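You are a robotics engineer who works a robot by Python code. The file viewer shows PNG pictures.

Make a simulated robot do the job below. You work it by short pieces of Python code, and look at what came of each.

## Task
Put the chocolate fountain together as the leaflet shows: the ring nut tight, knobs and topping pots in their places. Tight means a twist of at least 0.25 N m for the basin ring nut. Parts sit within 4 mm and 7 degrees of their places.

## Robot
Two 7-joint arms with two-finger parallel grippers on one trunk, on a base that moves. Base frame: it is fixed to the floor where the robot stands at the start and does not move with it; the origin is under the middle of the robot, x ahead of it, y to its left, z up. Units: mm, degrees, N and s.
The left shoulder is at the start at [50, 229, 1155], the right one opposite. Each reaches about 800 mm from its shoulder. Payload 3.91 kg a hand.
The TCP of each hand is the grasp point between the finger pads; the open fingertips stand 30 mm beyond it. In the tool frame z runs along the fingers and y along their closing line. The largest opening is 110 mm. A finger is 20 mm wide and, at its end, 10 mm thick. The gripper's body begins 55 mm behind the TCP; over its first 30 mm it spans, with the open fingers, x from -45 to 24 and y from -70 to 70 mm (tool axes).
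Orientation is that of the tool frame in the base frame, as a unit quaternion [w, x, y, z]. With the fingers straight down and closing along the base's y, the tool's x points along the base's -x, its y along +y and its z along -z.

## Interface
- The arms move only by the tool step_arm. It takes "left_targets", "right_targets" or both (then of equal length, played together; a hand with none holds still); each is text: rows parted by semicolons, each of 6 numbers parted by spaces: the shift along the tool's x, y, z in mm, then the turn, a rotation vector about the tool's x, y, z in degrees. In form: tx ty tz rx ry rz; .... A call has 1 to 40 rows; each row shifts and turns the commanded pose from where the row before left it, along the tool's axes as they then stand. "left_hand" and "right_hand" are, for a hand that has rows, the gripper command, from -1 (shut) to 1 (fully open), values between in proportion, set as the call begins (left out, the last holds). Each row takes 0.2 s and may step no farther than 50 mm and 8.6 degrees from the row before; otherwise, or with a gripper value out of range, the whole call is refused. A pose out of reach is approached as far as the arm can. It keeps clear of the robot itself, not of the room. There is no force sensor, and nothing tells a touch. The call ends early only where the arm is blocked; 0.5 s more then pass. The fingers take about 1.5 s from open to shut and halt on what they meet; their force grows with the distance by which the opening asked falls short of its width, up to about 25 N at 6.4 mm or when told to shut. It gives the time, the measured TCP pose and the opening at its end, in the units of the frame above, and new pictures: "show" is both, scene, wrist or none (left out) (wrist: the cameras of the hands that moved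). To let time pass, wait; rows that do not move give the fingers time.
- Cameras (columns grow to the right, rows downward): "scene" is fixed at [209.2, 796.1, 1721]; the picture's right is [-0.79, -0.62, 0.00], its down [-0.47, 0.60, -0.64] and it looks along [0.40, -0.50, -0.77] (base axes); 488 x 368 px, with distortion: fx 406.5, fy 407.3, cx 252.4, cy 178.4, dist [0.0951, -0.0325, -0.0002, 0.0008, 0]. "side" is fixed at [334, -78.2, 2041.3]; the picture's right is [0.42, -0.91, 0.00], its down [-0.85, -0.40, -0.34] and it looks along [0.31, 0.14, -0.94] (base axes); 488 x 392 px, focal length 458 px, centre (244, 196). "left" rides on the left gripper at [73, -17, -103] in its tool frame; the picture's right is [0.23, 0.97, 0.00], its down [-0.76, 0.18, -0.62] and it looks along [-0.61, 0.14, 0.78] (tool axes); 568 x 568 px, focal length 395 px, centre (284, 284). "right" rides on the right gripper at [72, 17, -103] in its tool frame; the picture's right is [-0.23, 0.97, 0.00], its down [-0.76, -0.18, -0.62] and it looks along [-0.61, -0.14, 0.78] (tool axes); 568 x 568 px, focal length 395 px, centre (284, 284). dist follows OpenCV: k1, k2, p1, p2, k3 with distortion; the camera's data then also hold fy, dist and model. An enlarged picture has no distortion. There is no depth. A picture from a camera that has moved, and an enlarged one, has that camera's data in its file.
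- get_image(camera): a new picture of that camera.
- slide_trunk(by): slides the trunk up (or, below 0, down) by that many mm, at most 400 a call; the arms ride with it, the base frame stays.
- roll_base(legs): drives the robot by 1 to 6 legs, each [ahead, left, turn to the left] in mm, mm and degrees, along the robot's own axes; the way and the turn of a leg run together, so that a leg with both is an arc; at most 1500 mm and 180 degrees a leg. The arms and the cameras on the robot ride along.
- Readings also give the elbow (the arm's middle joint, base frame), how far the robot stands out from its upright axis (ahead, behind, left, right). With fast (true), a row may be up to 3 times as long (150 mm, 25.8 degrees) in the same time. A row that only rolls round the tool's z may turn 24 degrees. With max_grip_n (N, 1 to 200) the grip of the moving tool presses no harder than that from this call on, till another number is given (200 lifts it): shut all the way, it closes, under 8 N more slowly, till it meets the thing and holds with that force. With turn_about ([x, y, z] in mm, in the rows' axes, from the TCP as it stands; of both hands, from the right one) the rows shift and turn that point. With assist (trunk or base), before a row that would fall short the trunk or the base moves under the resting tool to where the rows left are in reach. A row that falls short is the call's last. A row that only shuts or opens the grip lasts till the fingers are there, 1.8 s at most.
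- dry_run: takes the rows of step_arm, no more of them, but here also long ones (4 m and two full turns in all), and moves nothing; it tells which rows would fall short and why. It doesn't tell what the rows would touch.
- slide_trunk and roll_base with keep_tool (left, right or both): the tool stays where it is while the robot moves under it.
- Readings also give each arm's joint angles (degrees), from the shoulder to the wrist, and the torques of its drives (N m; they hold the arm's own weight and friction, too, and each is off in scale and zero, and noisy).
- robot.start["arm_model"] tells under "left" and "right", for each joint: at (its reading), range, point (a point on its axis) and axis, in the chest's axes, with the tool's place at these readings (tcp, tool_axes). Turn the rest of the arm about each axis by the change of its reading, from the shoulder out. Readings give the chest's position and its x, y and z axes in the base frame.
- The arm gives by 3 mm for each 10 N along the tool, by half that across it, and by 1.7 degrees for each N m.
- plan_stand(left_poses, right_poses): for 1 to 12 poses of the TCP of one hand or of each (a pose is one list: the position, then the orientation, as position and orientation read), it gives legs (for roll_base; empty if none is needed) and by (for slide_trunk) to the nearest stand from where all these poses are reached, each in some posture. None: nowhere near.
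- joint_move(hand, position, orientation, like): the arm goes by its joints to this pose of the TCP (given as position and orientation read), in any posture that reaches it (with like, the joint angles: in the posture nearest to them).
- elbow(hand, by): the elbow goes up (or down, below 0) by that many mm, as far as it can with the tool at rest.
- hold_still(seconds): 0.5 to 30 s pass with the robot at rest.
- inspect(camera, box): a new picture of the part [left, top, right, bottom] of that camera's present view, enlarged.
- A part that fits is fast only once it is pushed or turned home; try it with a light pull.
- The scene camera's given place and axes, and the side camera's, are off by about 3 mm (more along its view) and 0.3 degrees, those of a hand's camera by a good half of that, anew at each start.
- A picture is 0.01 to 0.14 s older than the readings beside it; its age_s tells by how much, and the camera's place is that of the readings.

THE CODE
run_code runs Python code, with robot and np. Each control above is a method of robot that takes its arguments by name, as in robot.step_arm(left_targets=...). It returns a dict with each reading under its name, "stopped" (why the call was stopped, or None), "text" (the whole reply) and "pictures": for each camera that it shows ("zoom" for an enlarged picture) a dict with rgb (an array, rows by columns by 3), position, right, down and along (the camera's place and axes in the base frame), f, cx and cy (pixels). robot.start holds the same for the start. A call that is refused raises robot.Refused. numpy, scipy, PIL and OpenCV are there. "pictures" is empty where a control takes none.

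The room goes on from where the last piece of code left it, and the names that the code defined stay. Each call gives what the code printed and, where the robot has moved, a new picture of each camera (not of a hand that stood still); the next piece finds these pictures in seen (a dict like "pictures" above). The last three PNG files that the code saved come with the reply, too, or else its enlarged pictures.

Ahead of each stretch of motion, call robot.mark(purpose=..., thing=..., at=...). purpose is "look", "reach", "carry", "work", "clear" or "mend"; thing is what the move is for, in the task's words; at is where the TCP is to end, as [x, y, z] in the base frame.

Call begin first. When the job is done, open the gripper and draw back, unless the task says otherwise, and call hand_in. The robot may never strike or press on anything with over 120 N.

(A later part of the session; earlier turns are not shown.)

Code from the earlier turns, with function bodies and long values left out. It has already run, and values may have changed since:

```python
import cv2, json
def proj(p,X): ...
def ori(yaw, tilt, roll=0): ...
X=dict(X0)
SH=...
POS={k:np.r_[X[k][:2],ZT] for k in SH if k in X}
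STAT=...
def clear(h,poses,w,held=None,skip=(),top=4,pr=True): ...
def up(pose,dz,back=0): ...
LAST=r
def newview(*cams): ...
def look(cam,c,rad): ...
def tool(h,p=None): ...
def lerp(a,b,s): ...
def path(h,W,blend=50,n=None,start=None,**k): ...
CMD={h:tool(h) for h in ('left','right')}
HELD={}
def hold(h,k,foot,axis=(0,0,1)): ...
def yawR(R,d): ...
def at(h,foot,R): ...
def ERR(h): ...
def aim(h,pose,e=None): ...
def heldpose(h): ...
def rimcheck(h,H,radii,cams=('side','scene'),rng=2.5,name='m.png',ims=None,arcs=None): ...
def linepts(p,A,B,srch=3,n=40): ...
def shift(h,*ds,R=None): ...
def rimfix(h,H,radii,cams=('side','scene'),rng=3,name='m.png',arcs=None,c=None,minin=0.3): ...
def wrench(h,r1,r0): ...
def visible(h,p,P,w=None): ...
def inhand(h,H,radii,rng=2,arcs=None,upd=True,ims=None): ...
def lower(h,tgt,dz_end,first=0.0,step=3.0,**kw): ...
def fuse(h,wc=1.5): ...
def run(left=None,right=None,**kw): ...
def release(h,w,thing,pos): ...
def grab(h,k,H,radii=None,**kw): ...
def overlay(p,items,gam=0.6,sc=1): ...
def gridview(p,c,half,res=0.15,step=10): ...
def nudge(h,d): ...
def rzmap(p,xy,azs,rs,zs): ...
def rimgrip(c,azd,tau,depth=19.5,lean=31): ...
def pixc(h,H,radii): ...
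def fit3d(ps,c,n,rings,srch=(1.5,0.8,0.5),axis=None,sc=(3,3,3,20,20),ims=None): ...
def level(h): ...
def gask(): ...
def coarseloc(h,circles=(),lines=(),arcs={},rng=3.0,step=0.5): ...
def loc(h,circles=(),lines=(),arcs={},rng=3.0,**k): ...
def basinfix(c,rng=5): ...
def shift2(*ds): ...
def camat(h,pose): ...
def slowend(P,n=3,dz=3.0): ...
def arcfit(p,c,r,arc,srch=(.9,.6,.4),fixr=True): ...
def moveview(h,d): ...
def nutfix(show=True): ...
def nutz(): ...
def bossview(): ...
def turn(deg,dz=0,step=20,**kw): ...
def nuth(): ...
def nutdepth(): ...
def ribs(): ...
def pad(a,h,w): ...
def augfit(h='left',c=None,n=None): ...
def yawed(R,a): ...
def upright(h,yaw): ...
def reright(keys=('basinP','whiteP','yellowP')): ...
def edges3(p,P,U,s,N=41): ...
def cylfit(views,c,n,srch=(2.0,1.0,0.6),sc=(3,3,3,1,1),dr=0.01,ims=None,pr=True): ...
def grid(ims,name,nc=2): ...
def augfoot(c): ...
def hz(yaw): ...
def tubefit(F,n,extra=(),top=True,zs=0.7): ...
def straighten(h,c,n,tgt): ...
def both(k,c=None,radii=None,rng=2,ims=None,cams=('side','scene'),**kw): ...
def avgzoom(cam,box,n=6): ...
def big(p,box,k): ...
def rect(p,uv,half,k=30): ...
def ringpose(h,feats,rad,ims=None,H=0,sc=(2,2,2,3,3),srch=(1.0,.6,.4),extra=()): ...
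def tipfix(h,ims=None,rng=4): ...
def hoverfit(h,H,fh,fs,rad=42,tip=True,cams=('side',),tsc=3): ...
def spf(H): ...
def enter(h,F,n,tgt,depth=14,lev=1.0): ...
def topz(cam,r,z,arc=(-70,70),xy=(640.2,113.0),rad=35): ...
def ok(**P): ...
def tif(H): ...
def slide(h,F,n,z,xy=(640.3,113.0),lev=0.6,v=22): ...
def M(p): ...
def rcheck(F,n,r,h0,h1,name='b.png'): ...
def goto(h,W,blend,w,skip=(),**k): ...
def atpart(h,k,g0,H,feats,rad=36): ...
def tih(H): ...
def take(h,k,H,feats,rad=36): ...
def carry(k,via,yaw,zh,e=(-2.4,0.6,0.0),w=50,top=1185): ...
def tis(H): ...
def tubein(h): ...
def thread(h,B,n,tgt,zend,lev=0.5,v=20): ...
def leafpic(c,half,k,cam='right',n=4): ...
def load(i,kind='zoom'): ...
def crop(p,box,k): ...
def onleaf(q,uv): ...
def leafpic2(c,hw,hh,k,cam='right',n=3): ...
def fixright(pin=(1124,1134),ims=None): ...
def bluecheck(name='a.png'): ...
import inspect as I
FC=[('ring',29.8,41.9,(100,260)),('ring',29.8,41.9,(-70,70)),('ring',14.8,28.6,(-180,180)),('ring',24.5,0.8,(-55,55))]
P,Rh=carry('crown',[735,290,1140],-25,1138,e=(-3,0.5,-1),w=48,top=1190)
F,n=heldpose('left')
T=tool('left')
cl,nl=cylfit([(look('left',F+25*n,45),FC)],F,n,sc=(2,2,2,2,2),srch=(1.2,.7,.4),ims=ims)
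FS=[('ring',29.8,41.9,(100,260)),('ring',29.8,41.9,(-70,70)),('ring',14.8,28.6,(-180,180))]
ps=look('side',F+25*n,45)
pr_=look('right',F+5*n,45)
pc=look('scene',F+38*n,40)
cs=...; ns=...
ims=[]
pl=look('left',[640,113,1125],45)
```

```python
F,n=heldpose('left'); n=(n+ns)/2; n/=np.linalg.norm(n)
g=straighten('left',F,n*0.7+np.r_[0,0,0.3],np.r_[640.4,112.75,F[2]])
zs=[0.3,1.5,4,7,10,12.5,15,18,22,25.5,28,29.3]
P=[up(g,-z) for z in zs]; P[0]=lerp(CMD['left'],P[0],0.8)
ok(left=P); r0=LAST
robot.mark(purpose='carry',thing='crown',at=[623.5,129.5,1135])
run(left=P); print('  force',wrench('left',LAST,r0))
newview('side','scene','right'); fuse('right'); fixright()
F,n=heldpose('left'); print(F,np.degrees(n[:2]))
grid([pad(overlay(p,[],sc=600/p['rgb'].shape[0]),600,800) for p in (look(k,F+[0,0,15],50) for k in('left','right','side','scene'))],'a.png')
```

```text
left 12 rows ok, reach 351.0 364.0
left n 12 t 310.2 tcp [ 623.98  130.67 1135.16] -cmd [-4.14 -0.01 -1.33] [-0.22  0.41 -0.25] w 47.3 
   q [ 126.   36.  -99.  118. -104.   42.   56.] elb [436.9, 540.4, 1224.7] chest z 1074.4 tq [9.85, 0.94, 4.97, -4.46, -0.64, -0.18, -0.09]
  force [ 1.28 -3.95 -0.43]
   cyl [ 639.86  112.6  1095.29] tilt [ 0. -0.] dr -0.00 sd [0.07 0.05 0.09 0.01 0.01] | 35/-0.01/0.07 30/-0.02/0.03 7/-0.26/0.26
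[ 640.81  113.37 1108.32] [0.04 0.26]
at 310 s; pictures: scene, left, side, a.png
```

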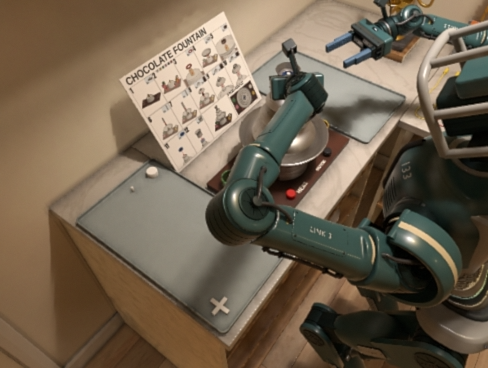

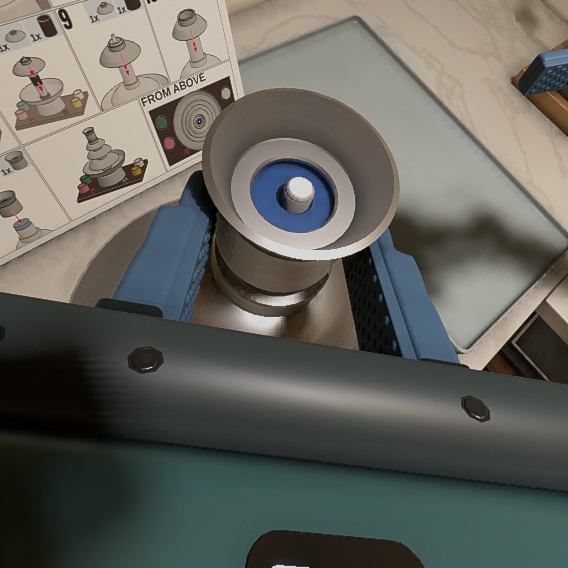

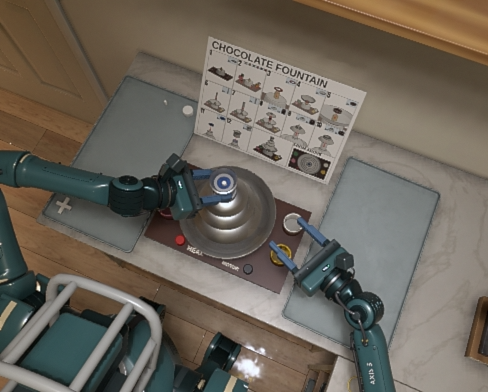

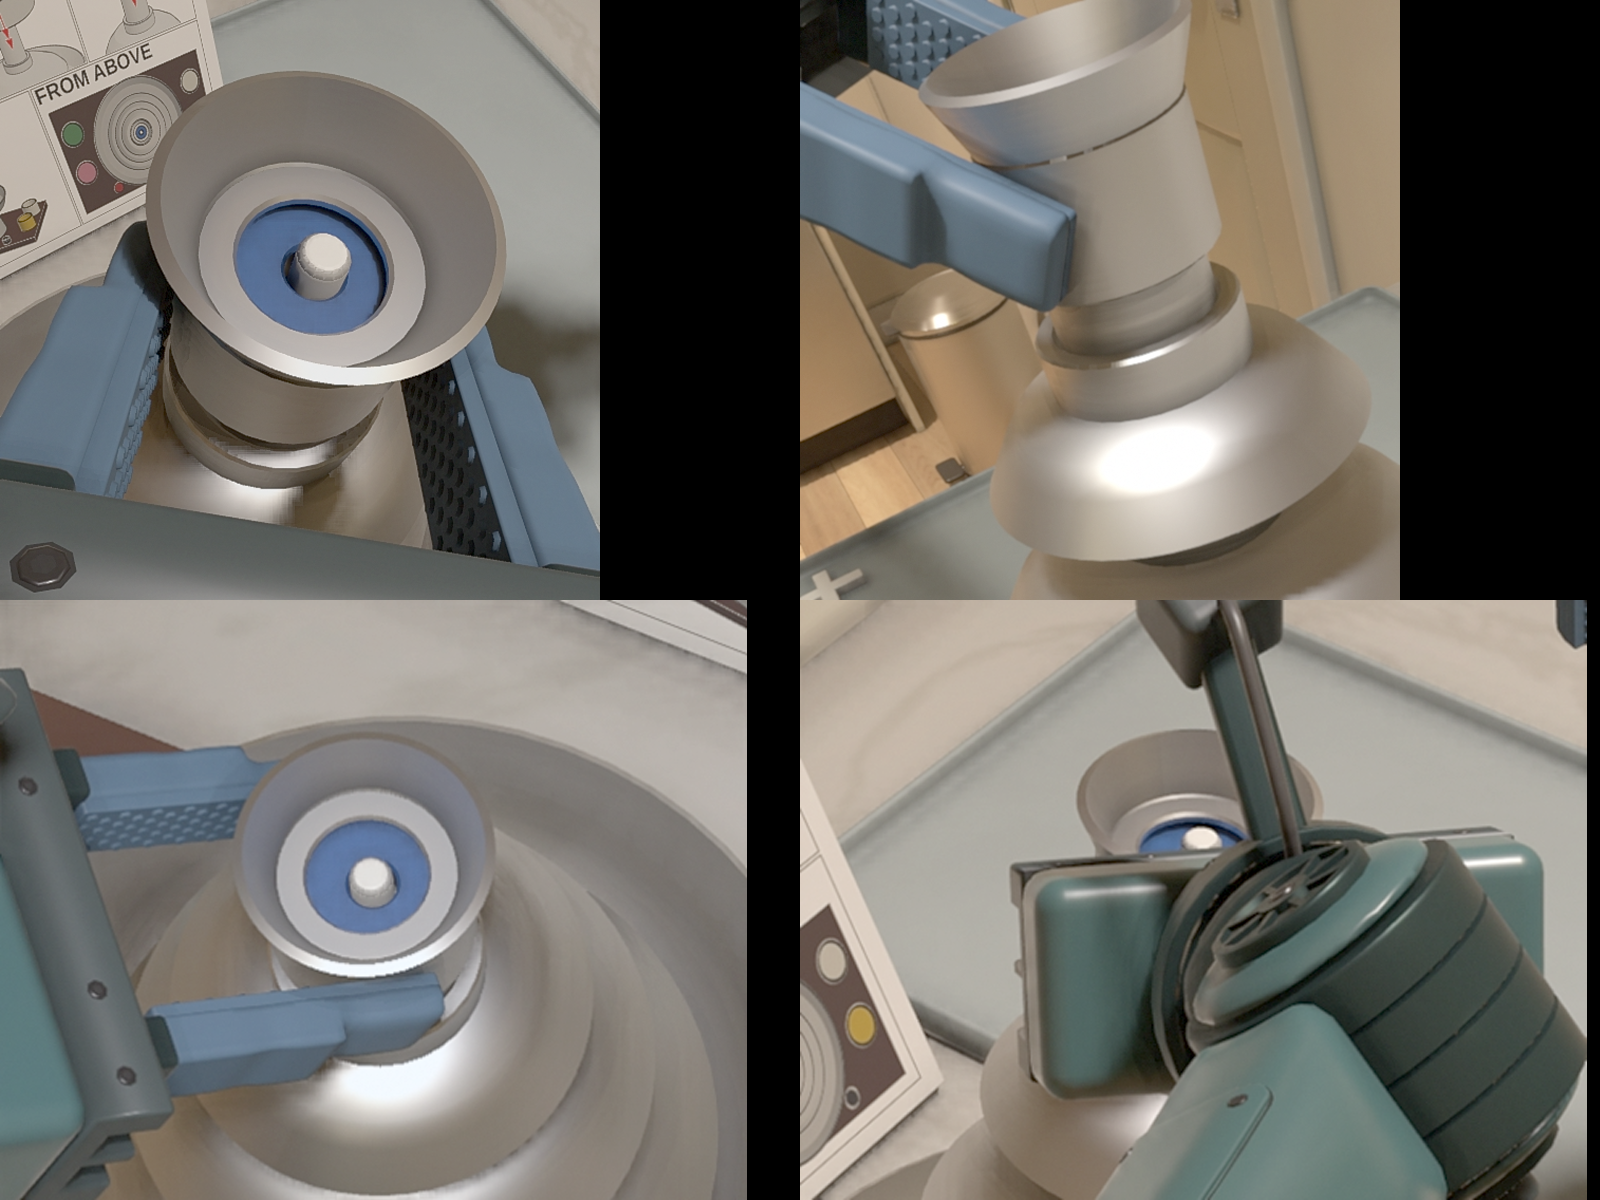

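```python
def crownfit(F,n,ims=None):
    ps=look('side',F+25*n,45); pr_=look('right',F+20*n,45); pc=look('scene',F+38*n,40)
    return cylfit([(ps,FS),(pr_,[('ring',24.5,0.8,(-10,75)),('sil',24.5,2,20,1),]),(pc,[('ring',29.8,41.9,(120,240))])],F,n,sc=(3,3,3,.5,.5),srch=(1.8,.8,.4),ims=ims)
ims=[]
cs,ns=crownfit(F,n,ims)
p=look('left',F+[0,0,27],22); ims.append(pad(overlay(p,[],sc=600/p['rgb'].shape[0]),600,800))
grid(ims,'a.png')
```

```text
cyl [ 640.85  114.26 1107.61] tilt [ 0.58 -0.03] dr -0.00 sd [0.15 0.17 0.1  0.27 0.23] | 35/-0.10/0.10 35/-0.01/0.08 70/0.08/0.13 22/-0.09/0.10 30/-0.31/0.31 11/-0.10/0.12
at 310 s; pictures: a.png
```

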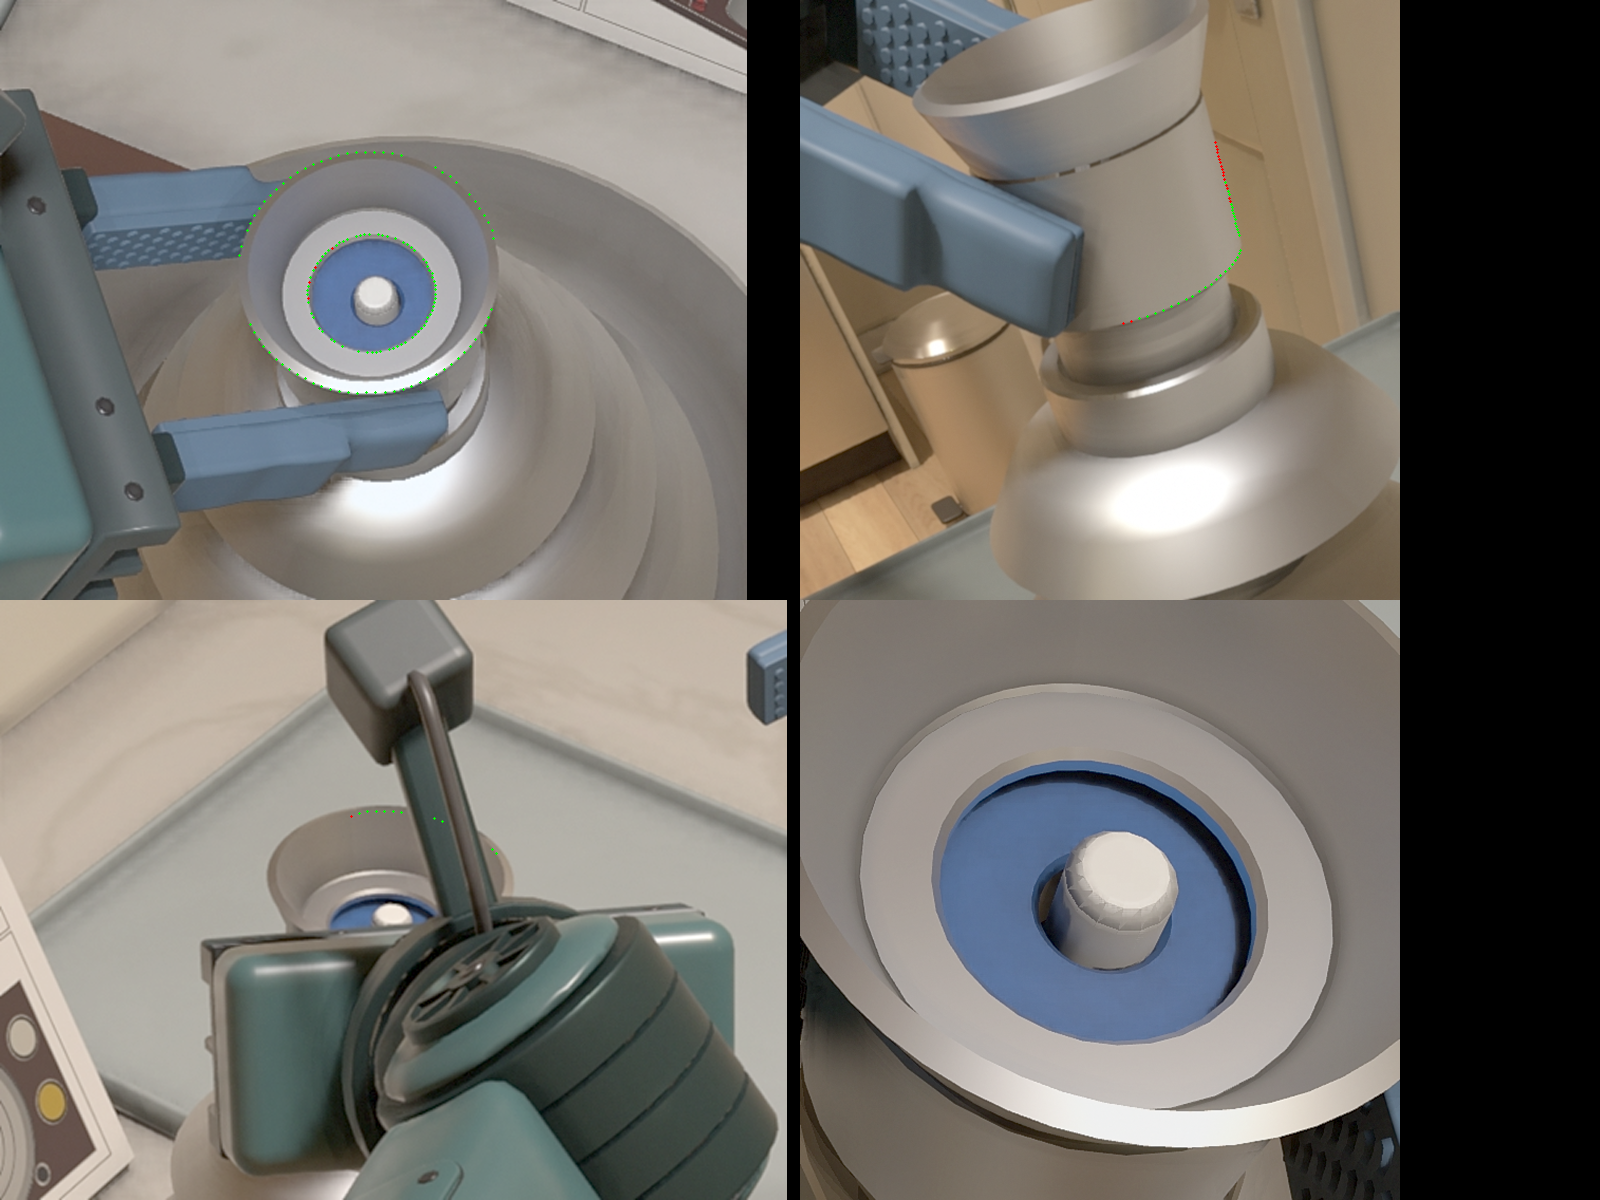

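```python
r0=LAST
P=shift('left',[-0.4,-0.9,-1.8],[-0.5,-1.2,-3.3],[-0.5,-1.2,-4.0]); ok(left=P)
run(left=P); print('  force',wrench('left',LAST,r0))
newview('side','scene','right'); fuse('right'); fixright()
F,n=heldpose('left'); print(F,np.degrees(n[:2]))
ims=[]
cs,ns=crownfit(F,n,ims)
p=look('left',F+[0,0,27],22); ims.append(pad(overlay(p,[],sc=600/p['rgb'].shape[0]),600,800))
grid(ims,'a.png')
```

```text
left 3 rows ok, reach 349.0 350.0
left n 3 t 311.0 tcp [ 623.59  129.4  1133.56] -cmd [-4.02 -0.08  1.06] [ 0.13  0.09 -0.05] w 47.3 
   q [ 126.   36.  -99.  118. -104.   43.   57.] elb [437.6, 537.9, 1230.1] chest z 1074.5 tq [6.84, -0.75, 3.62, -2.61, -0.09, -0.38, 0.04]
  force [-0.07  4.44  5.51]
   cyl [ 640.05  112.6  1095.  ] tilt [ 0. -0.] dr -0.00 sd [0.06 0.05 0.09 0.01 0.01] | 35/0.02/0.04 30/-0.04/0.04 13/-0.11/0.11
[ 640.64  112.32 1106.71] [-0.28 -0.09]
   cyl [ 639.99  113.53 1106.76] tilt [ 0.61 -0.56] dr -0.00 sd [0.14 0.17 0.09 0.27 0.21] | 37/-0.11/0.19 35/-0.00/0.05 79/0.11/0.21 22/-0.05/0.08 29/-0.24/0.24 8/-0.02/0.06
at 311 s; pictures: scene, side, a.png
```

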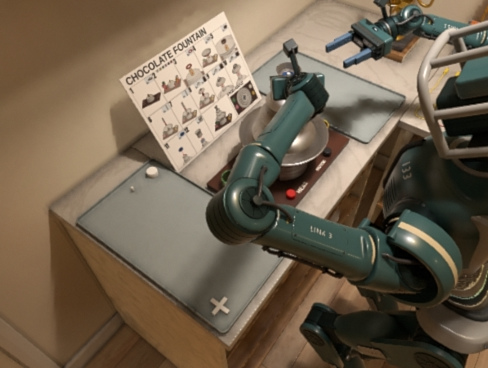

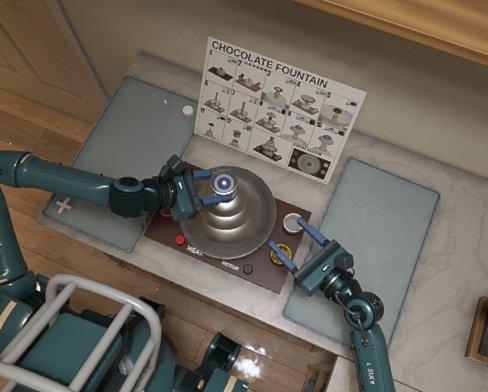

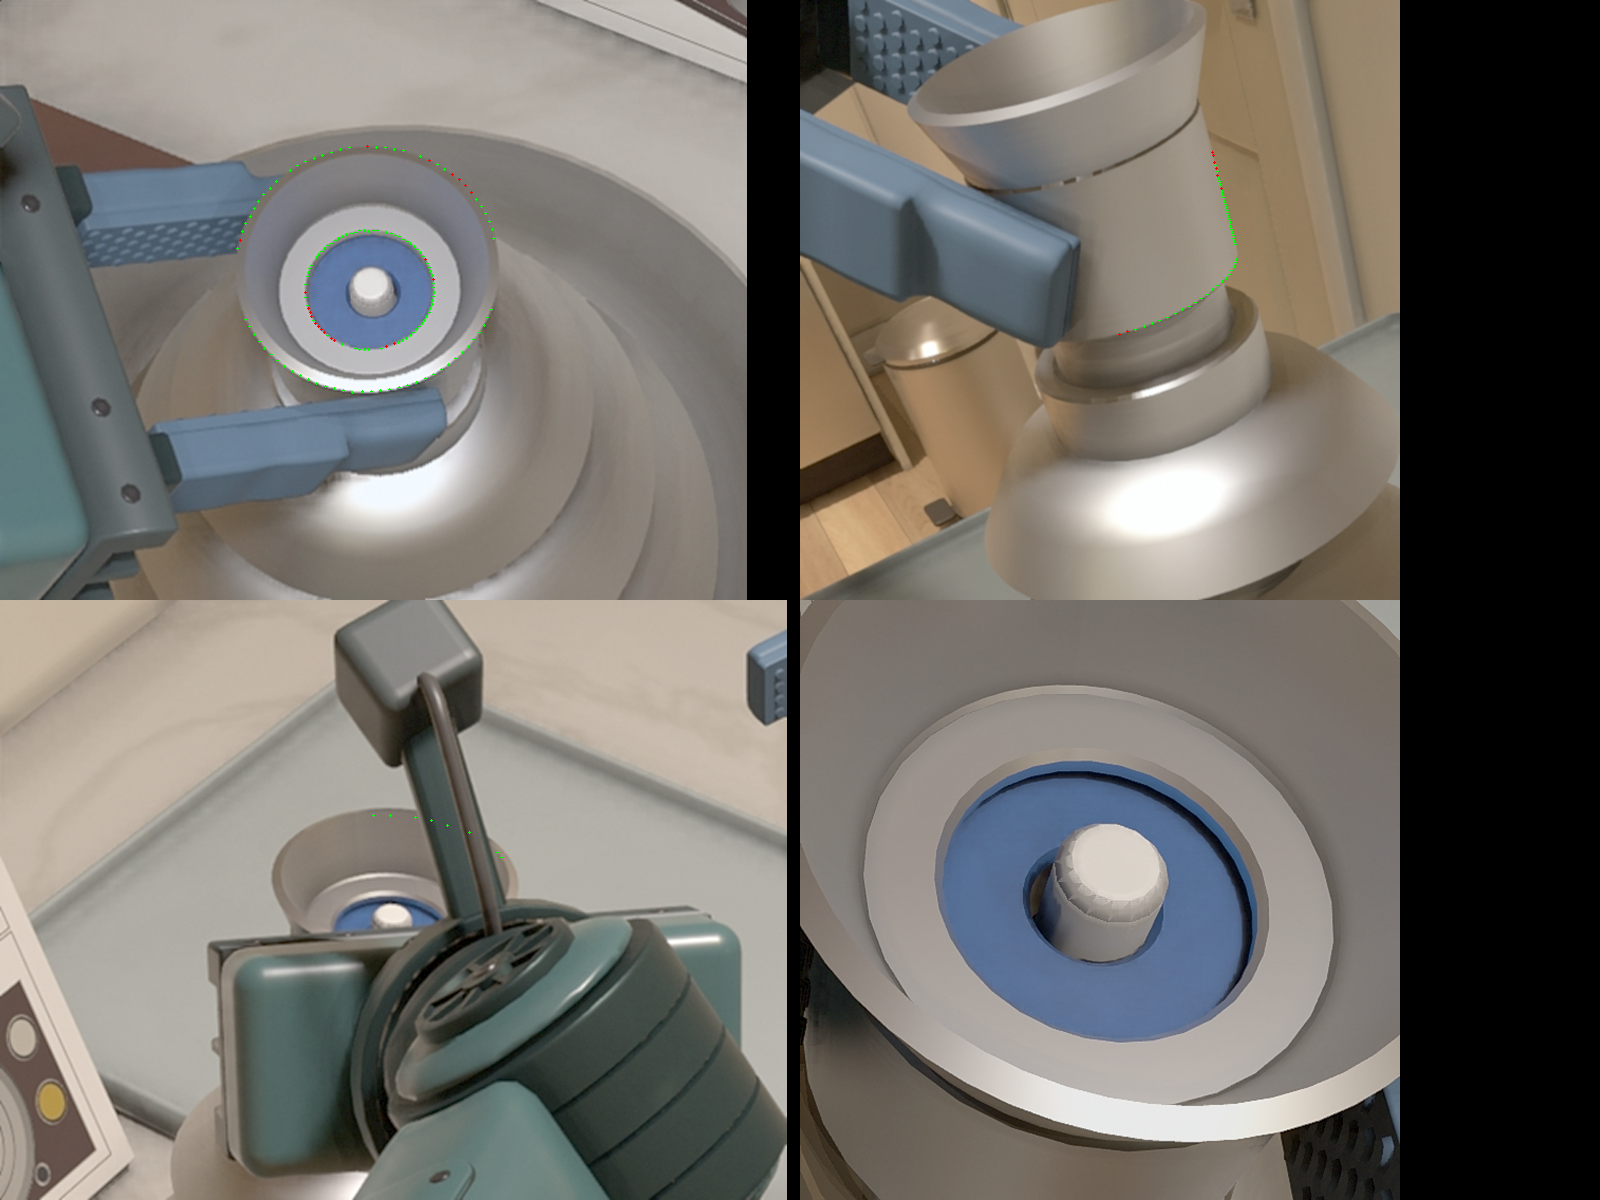

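```python
POS['crown']=np.array([640.2,113.0,1106.8])
P0,R0=CMD['left']; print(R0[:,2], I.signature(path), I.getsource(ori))
hd=R0[:,2].copy(); hd[2]=0; hd/=np.linalg.norm(hd)
rel=shift('left',[0,0,1.5],[0,0,2.5],[0,0,2.5]); ok(left=rel)
```

```text
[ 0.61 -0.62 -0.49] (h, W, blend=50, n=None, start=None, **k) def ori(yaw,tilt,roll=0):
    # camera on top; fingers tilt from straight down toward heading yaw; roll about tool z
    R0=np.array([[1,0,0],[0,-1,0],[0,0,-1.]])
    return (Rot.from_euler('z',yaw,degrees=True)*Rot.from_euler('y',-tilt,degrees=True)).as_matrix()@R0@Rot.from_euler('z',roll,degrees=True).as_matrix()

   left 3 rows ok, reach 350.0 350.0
at 311 s; pictures: scene, side
```

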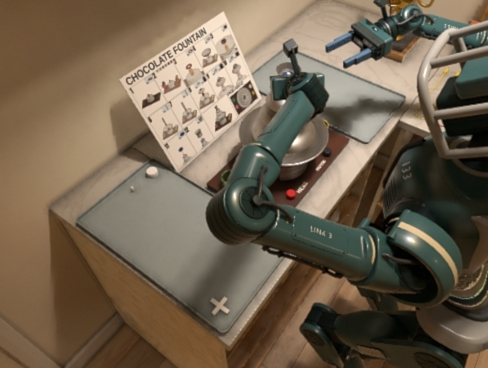

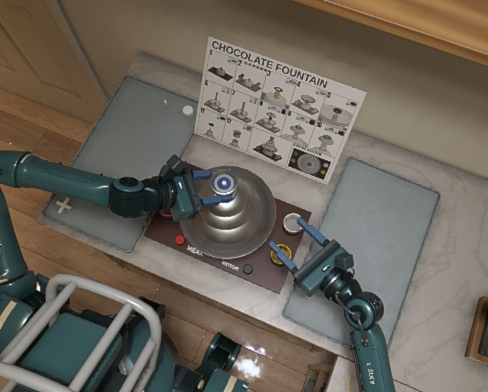

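```python
W=[(P0-hd*70+[0,0,14],R0),(np.array([585,300,1150.]),yawed(R0,-8))]
PB=path('left',W,blend=35,a0=8,a1=7,v=35)
clear('left',[(p[0]+ERR('left'),p[1]) for p in PB],80,top=6); ok(left=PB); print([np.round(p[0]) for p in PB])
```

```text
clear left crown 15.4 tip-@0; tube 20.0 tip+@0; blue 21.0 tip-@0; tierS 22.7 tip-@0; auger 25.2 tip-@0; spS 40.6 tip-@0
   left 10 rows ok, reach 298.0 344.0
[array([ 623.,  134., 1134.]), array([ 614.,  143., 1136.]), array([ 600.,  158., 1140.]), array([ 585.,  181., 1145.]), array([ 580.,  212., 1147.]), array([ 582.,  242., 1148.]), array([ 583.,  266., 1149.]), array([ 584.,  283., 1150.]), array([ 585.,  295., 1150.]), array([ 585.,  300., 1150.])]
at 311 s; pictures: scene, side
```

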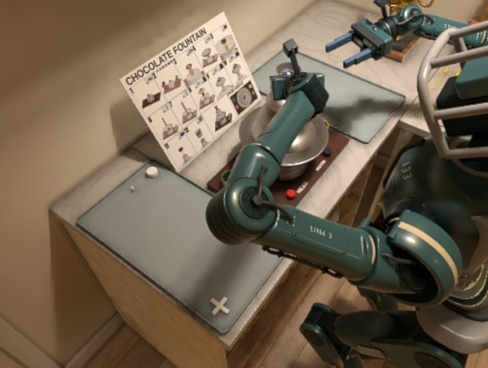

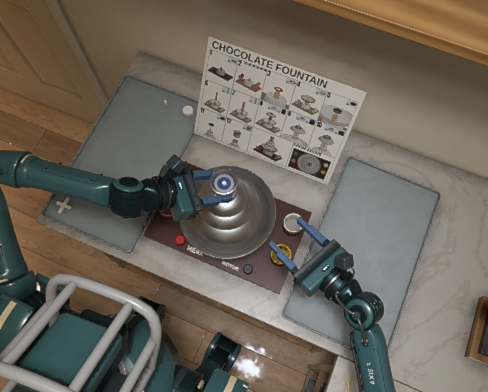

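```python
robot.mark(purpose='clear',thing='crown',at=[583,300,1149])
run(left=rel,wl=80)
assert LAST['left_grip_width']>72, LAST['left_grip_width']
PB=path('left',W,blend=35,a0=8,a1=7,v=35); ok(left=PB)
run(left=PB)
newview('side','scene','right'); fuse('right'); fixright()
ims=[]
F=np.array([640.2,113,1106.8]); n=np.array([0,0,1.])
cs,ns=cylfit([(look('side',F+25*n,45),FS),(look('scene',F+25*n,45),FS[:2]+[('ring',24.5,0.8,(-70,70))]),(look('right',F+20*n,45),[('ring',24.5,0.8,(-70,70)),('sil',24.5,2,20)])],F,n,sc=(3,3,3,1,1),srch=(1.8,.8,.4),ims=ims)
p=look('left',[640,113,1050],130); ims.append(pad(overlay(p,[],sc=600/p['rgb'].shape[0]),600,800))
grid(ims,'a.png')
```

```text
left n 3 t 311.7 tcp [ 623.87  129.24 1134.32] -cmd [-3.75 -0.24 -0.67] [ 0.    0.05 -0.51] w 80.2 
   q [ 126.   36.  -99.  118. -104.   42.   56.] elb [437.2, 536.5, 1228.3] chest z 1074.3 tq [9.65, 0.28, 5.27, -3.89, -0.61, -0.62, -0.01]
   left 10 rows ok, reach 298.0 345.0
left n 10 t 314.2 tcp [ 583.3   299.45 1149.34] -cmd [-1.7  -0.55 -0.66] [-0.02  0.32 -0.67] w 80.2 
   q [126.  71. -94. 125. -67.  48.   6.] elb [320.1, 662.6, 1145.0] chest z 1074.3 tq [6.56, -3.09, 4.7, -2.79, -0.07, -0.97, 0.01]
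   cyl [ 639.64  112.6  1095.36] tilt [ 0. -0.] dr -0.00 sd [0.07 0.05 0.09 0.01 0.01] | 35/0.00/0.03 29/-0.02/0.03 7/-0.37/0.37
   cyl [ 640.    113.66 1107.6 ] tilt [ 0.51 -1.05] dr -0.00 sd [0.1  0.17 0.1  0.24 0.19] | 39/0.03/0.07 34/-0.02/0.12 89/0.11/0.14 8/-0.27/0.27 29/0.14/0.15 32/-0.05/0.09 5/-0.28/0.28 29/-0.19/0.19 23/-0.17/0.17
at 314 s; pictures: scene, left, side, a.png
```

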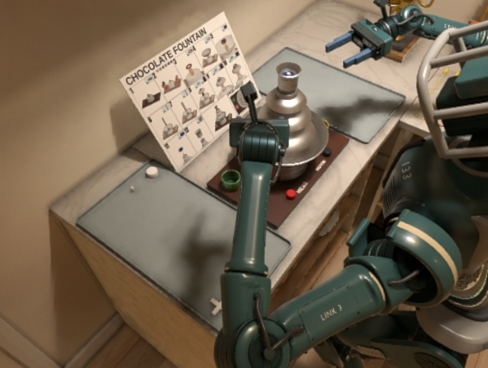

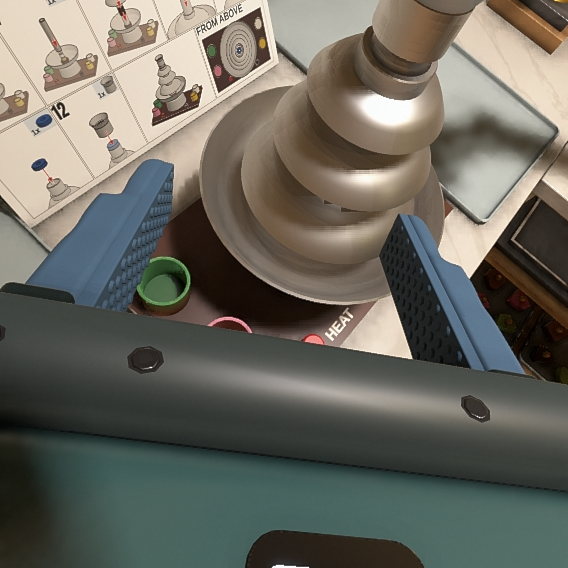

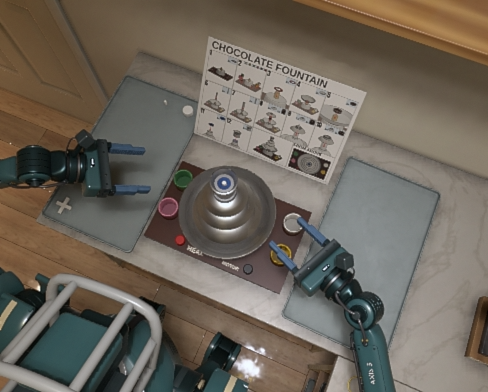

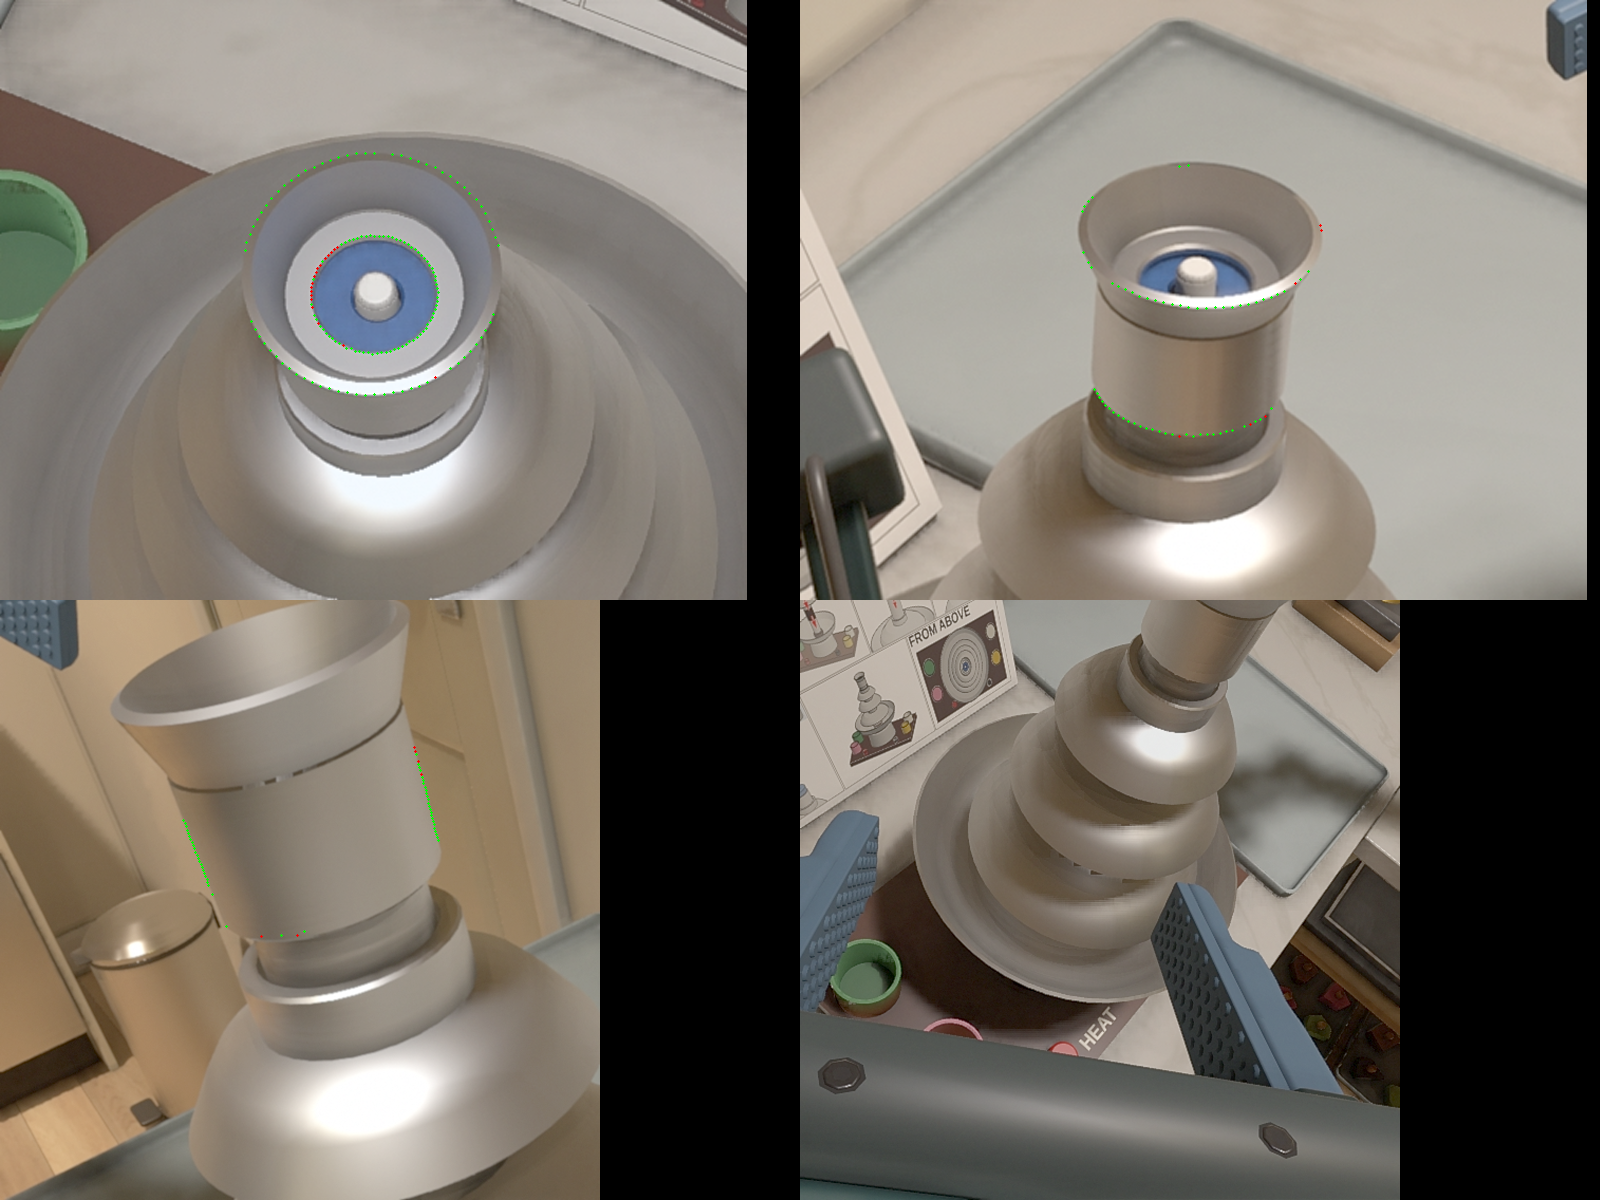

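```python
from PIL import Image
def Z(cam,box): return robot.inspect(camera=cam,box=box)['pictures']['zoom']['rgb']
def fit(im,w,h):
    k=min(w/im.shape[1],h/im.shape[0]); im=cv2.resize(im,None,fx=k,fy=k,interpolation=cv2.INTER_CUBIC); o=np.zeros((h,w,3),np.uint8); o[:im.shape[0],:im.shape[1]]=im[:h,:w]; return o
a=[Z('left',[135,0,285,150]),Z('side',[140,150,320,295]),Z('scene',[200,55,360,230]),Z('left',[0,70,160,230])]
Image.fromarray(np.vstack([np.hstack([fit(x,800,700) for x in a[:2]]),np.hstack([fit(x,800,700) for x in a[2:]])])).save('a.png')
b=[Z('side',[195,45,290,121]),Z('side',[270,65,365,141]),Z('side',[190,95,285,171]),Z('side',[250,112,345,188])]
Image.fromarray(np.vstack([np.hstack([fit(x,800,640) for x in b[:2]]),np.hstack([fit(x,800,640) for x in b[2:]])])).save('b.png')
print({k:np.round(v,1) for k,v in POS.items()}); print(list(STAT))
```

```text
{'spL': array([640.3, 112.9, 922.7]), 'spM': array([640.3, 113. , 996.3]), 'spS': array([ 640.3,  113. , 1052. ]), 'tierL': array([640.2, 113. , 953. ]), 'tierM': array([ 640.3,  113. , 1013.2]), 'tierS': array([ 640.3,  113. , 1059.6]), 'blue': array([ 640.4,  112.7, 1122.2]), 'gasket': array([640. , 113.1, 903.4]), 'nut': array([640. , 113.1, 909. ]), 'tube': array([640. , 112.8, 925.2]), 'auger': array([640. , 113.1, 945.4]), 'crown': array([ 640.2,  113. , 1106.8]), 'pink': array([604.7, 274.5, 829.1]), 'green': array([694.2, 276.5, 829.1]), 'yellow': array([614.8, -50.3, 829.1]), 'white': array([706.2, -46.8, 829.1]), 'black': array([547. ,  12.3, 840.3]), 'red': array([541. , 207.7, 840.3]), 'heat': array([540.9, 207.8, 838.1]), 'motor': array([547.2,  12.1, 838.1]), 'housing': array([640. , 113.1, 838.1]), 'basin': array([640.6, 113.3, 908.3]), 'cross': array([495.7, 553.7, 823.3])}
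['leaflet', 'plate', 'candle']
at 314 s; pictures: a.png, b.png
```

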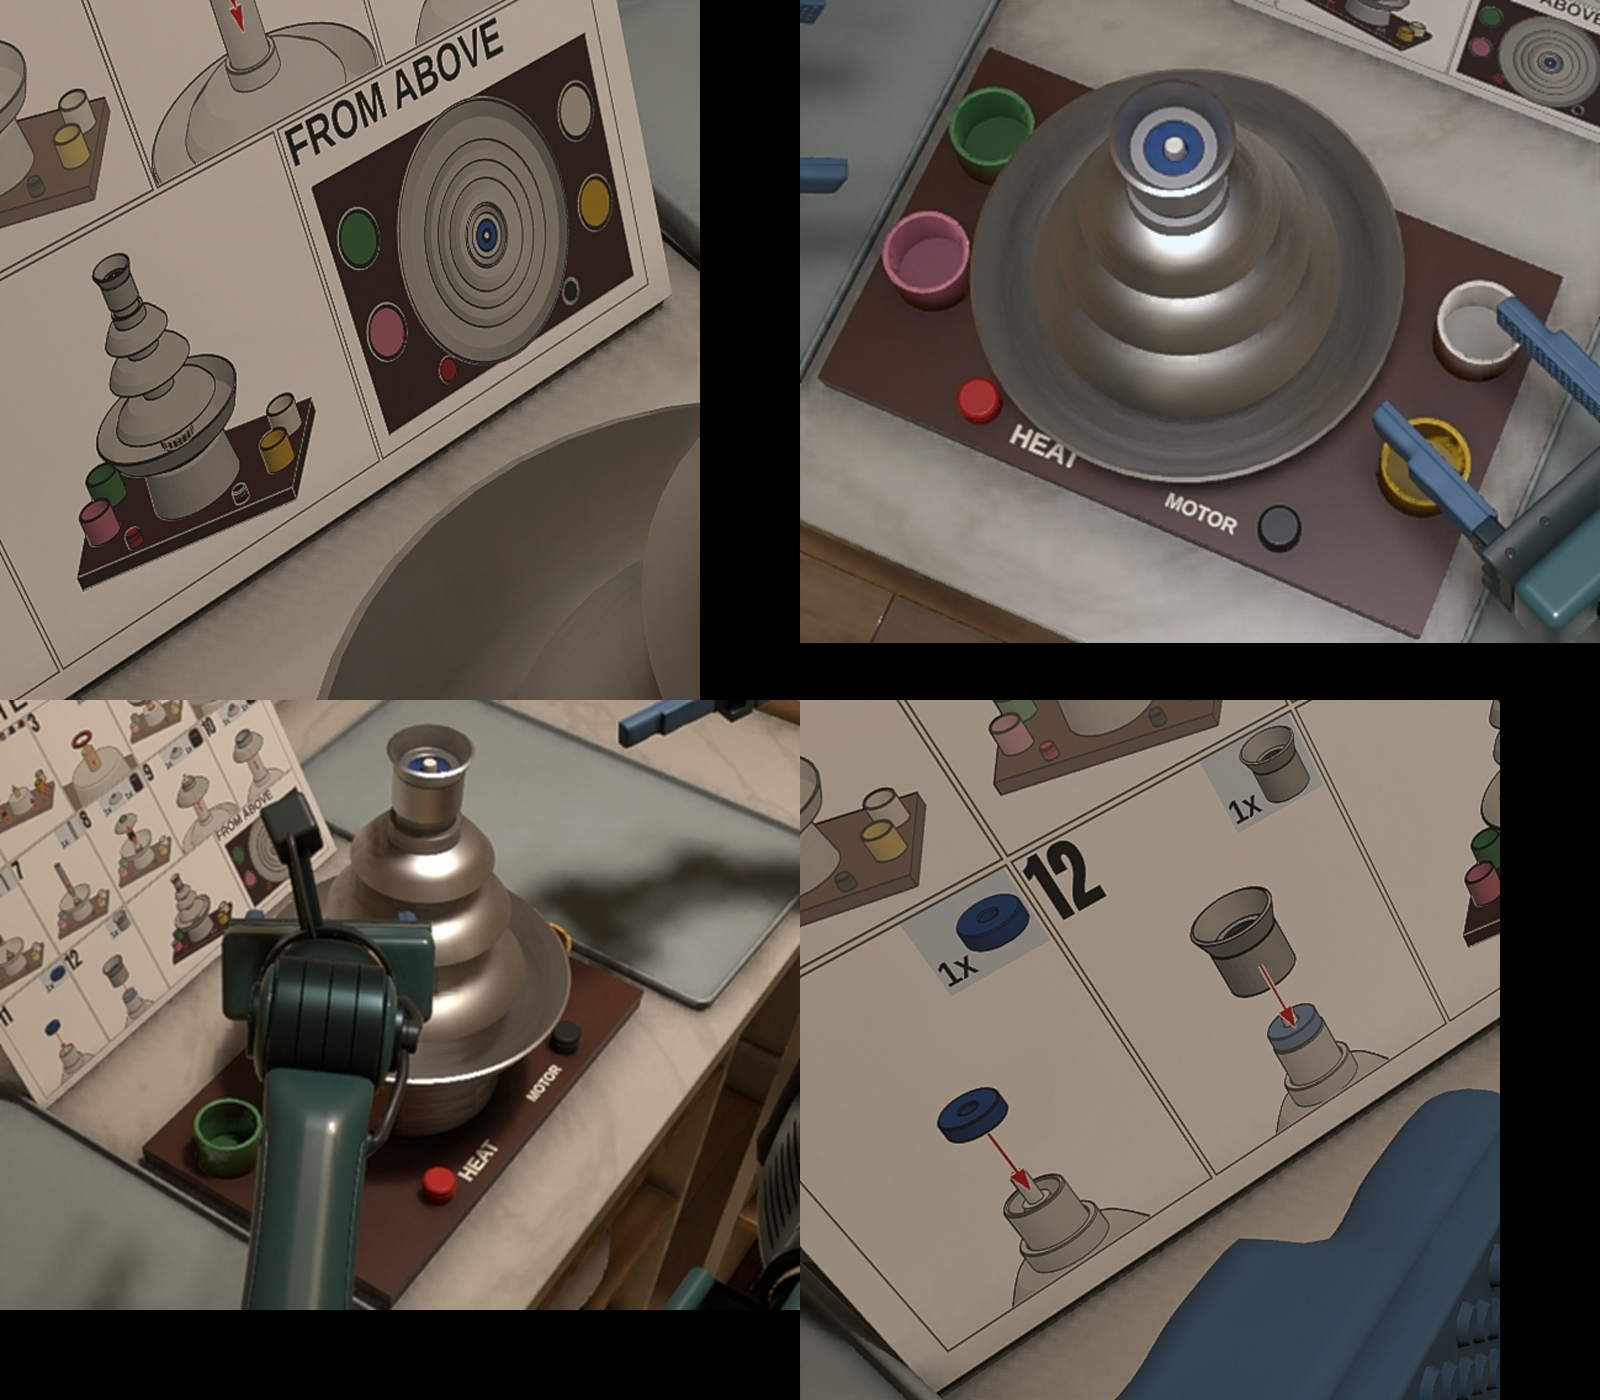

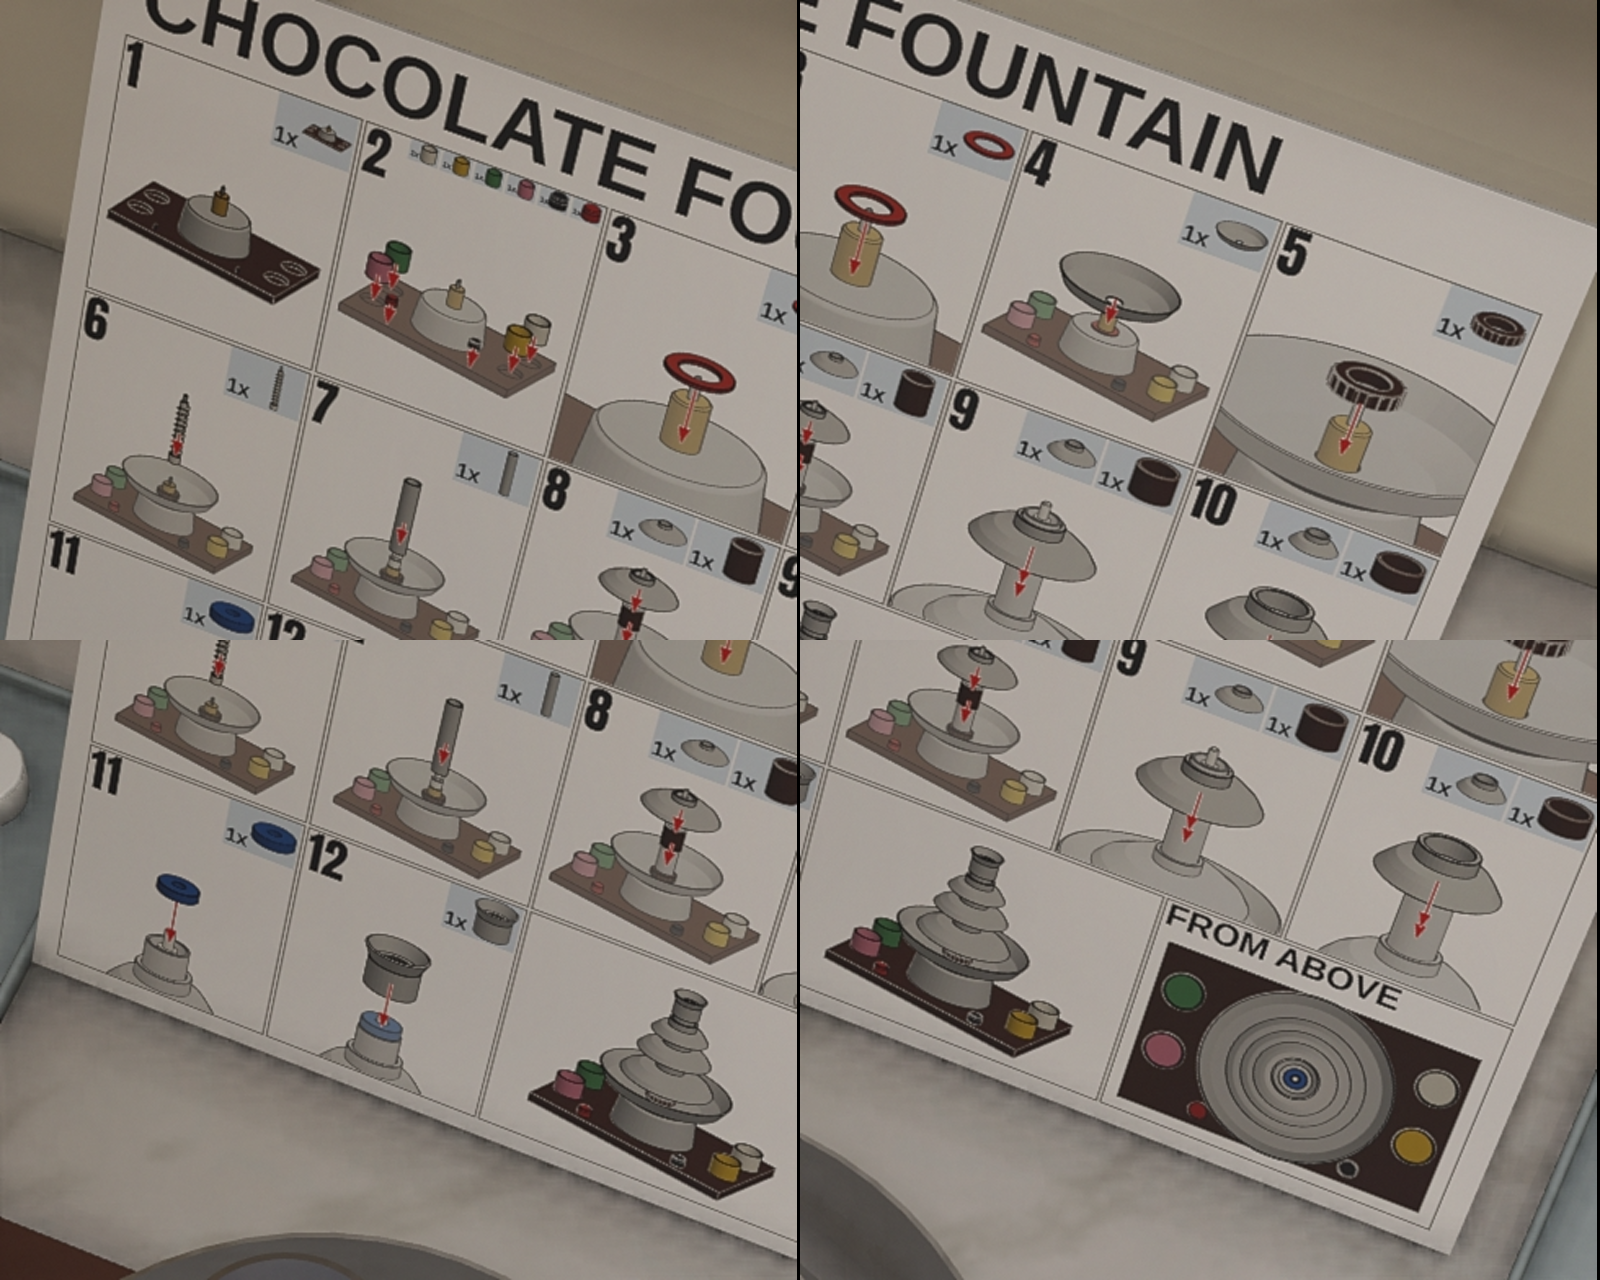

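```python
ims=[]
for k in ['green','pink','white','yellow','red','black']:
    pr=np.array(SH[k],float); r=pr[:,0].max(); h=pr[:,1].max()
    p=look('side',POS[k]+[0,0,h/2],32)
    a=np.linspace(0,2*np.pi,48); ring=POS[k]+np.c_[r*np.cos(a),r*np.sin(a),h+0*a]
    kk=400/p['rgb'].shape[0]; im=np.ascontiguousarray(overlay(p,[],sc=kk))
    for u in proj(p,ring)*kk: cv2.circle(im,(int(u[0]),int(u[1])),1,(0,255,255),-1)
    ims.append(im[:400,:490])
Image.fromarray(np.vstack([np.hstack(ims[:3]),np.hstack(ims[3:])])).save('a.png')
print(LAST['left_grip_width'],LAST['right_grip_width'],LAST['left_position'],LAST['right_position'])
```

```text
80.2 67.5 [583.6, 298.7, 1148.5] [592.6, -69.5, 1121.7]
at 314 s; pictures: a.png
```

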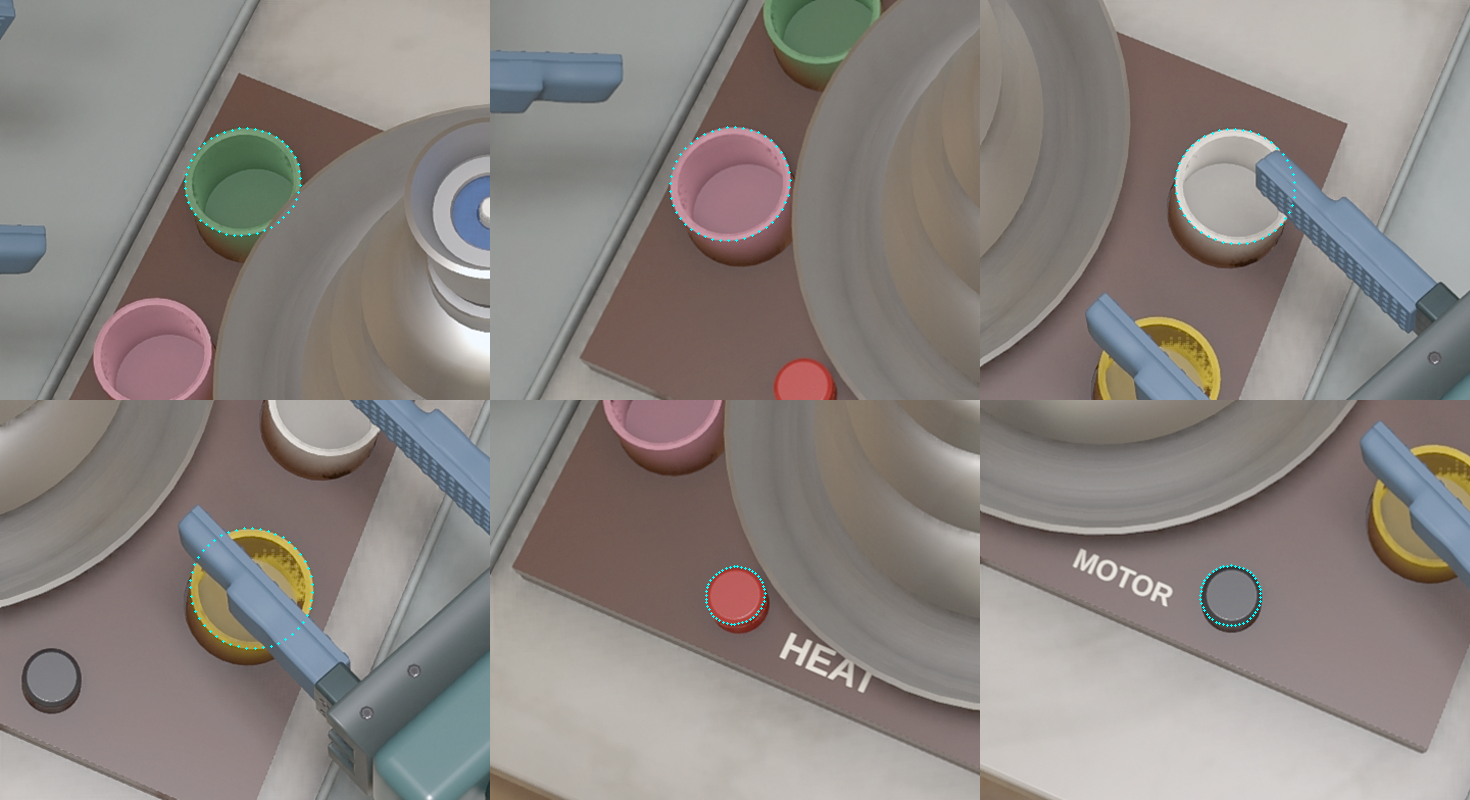

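Request:
hand_in()

```text
Handed in.
```

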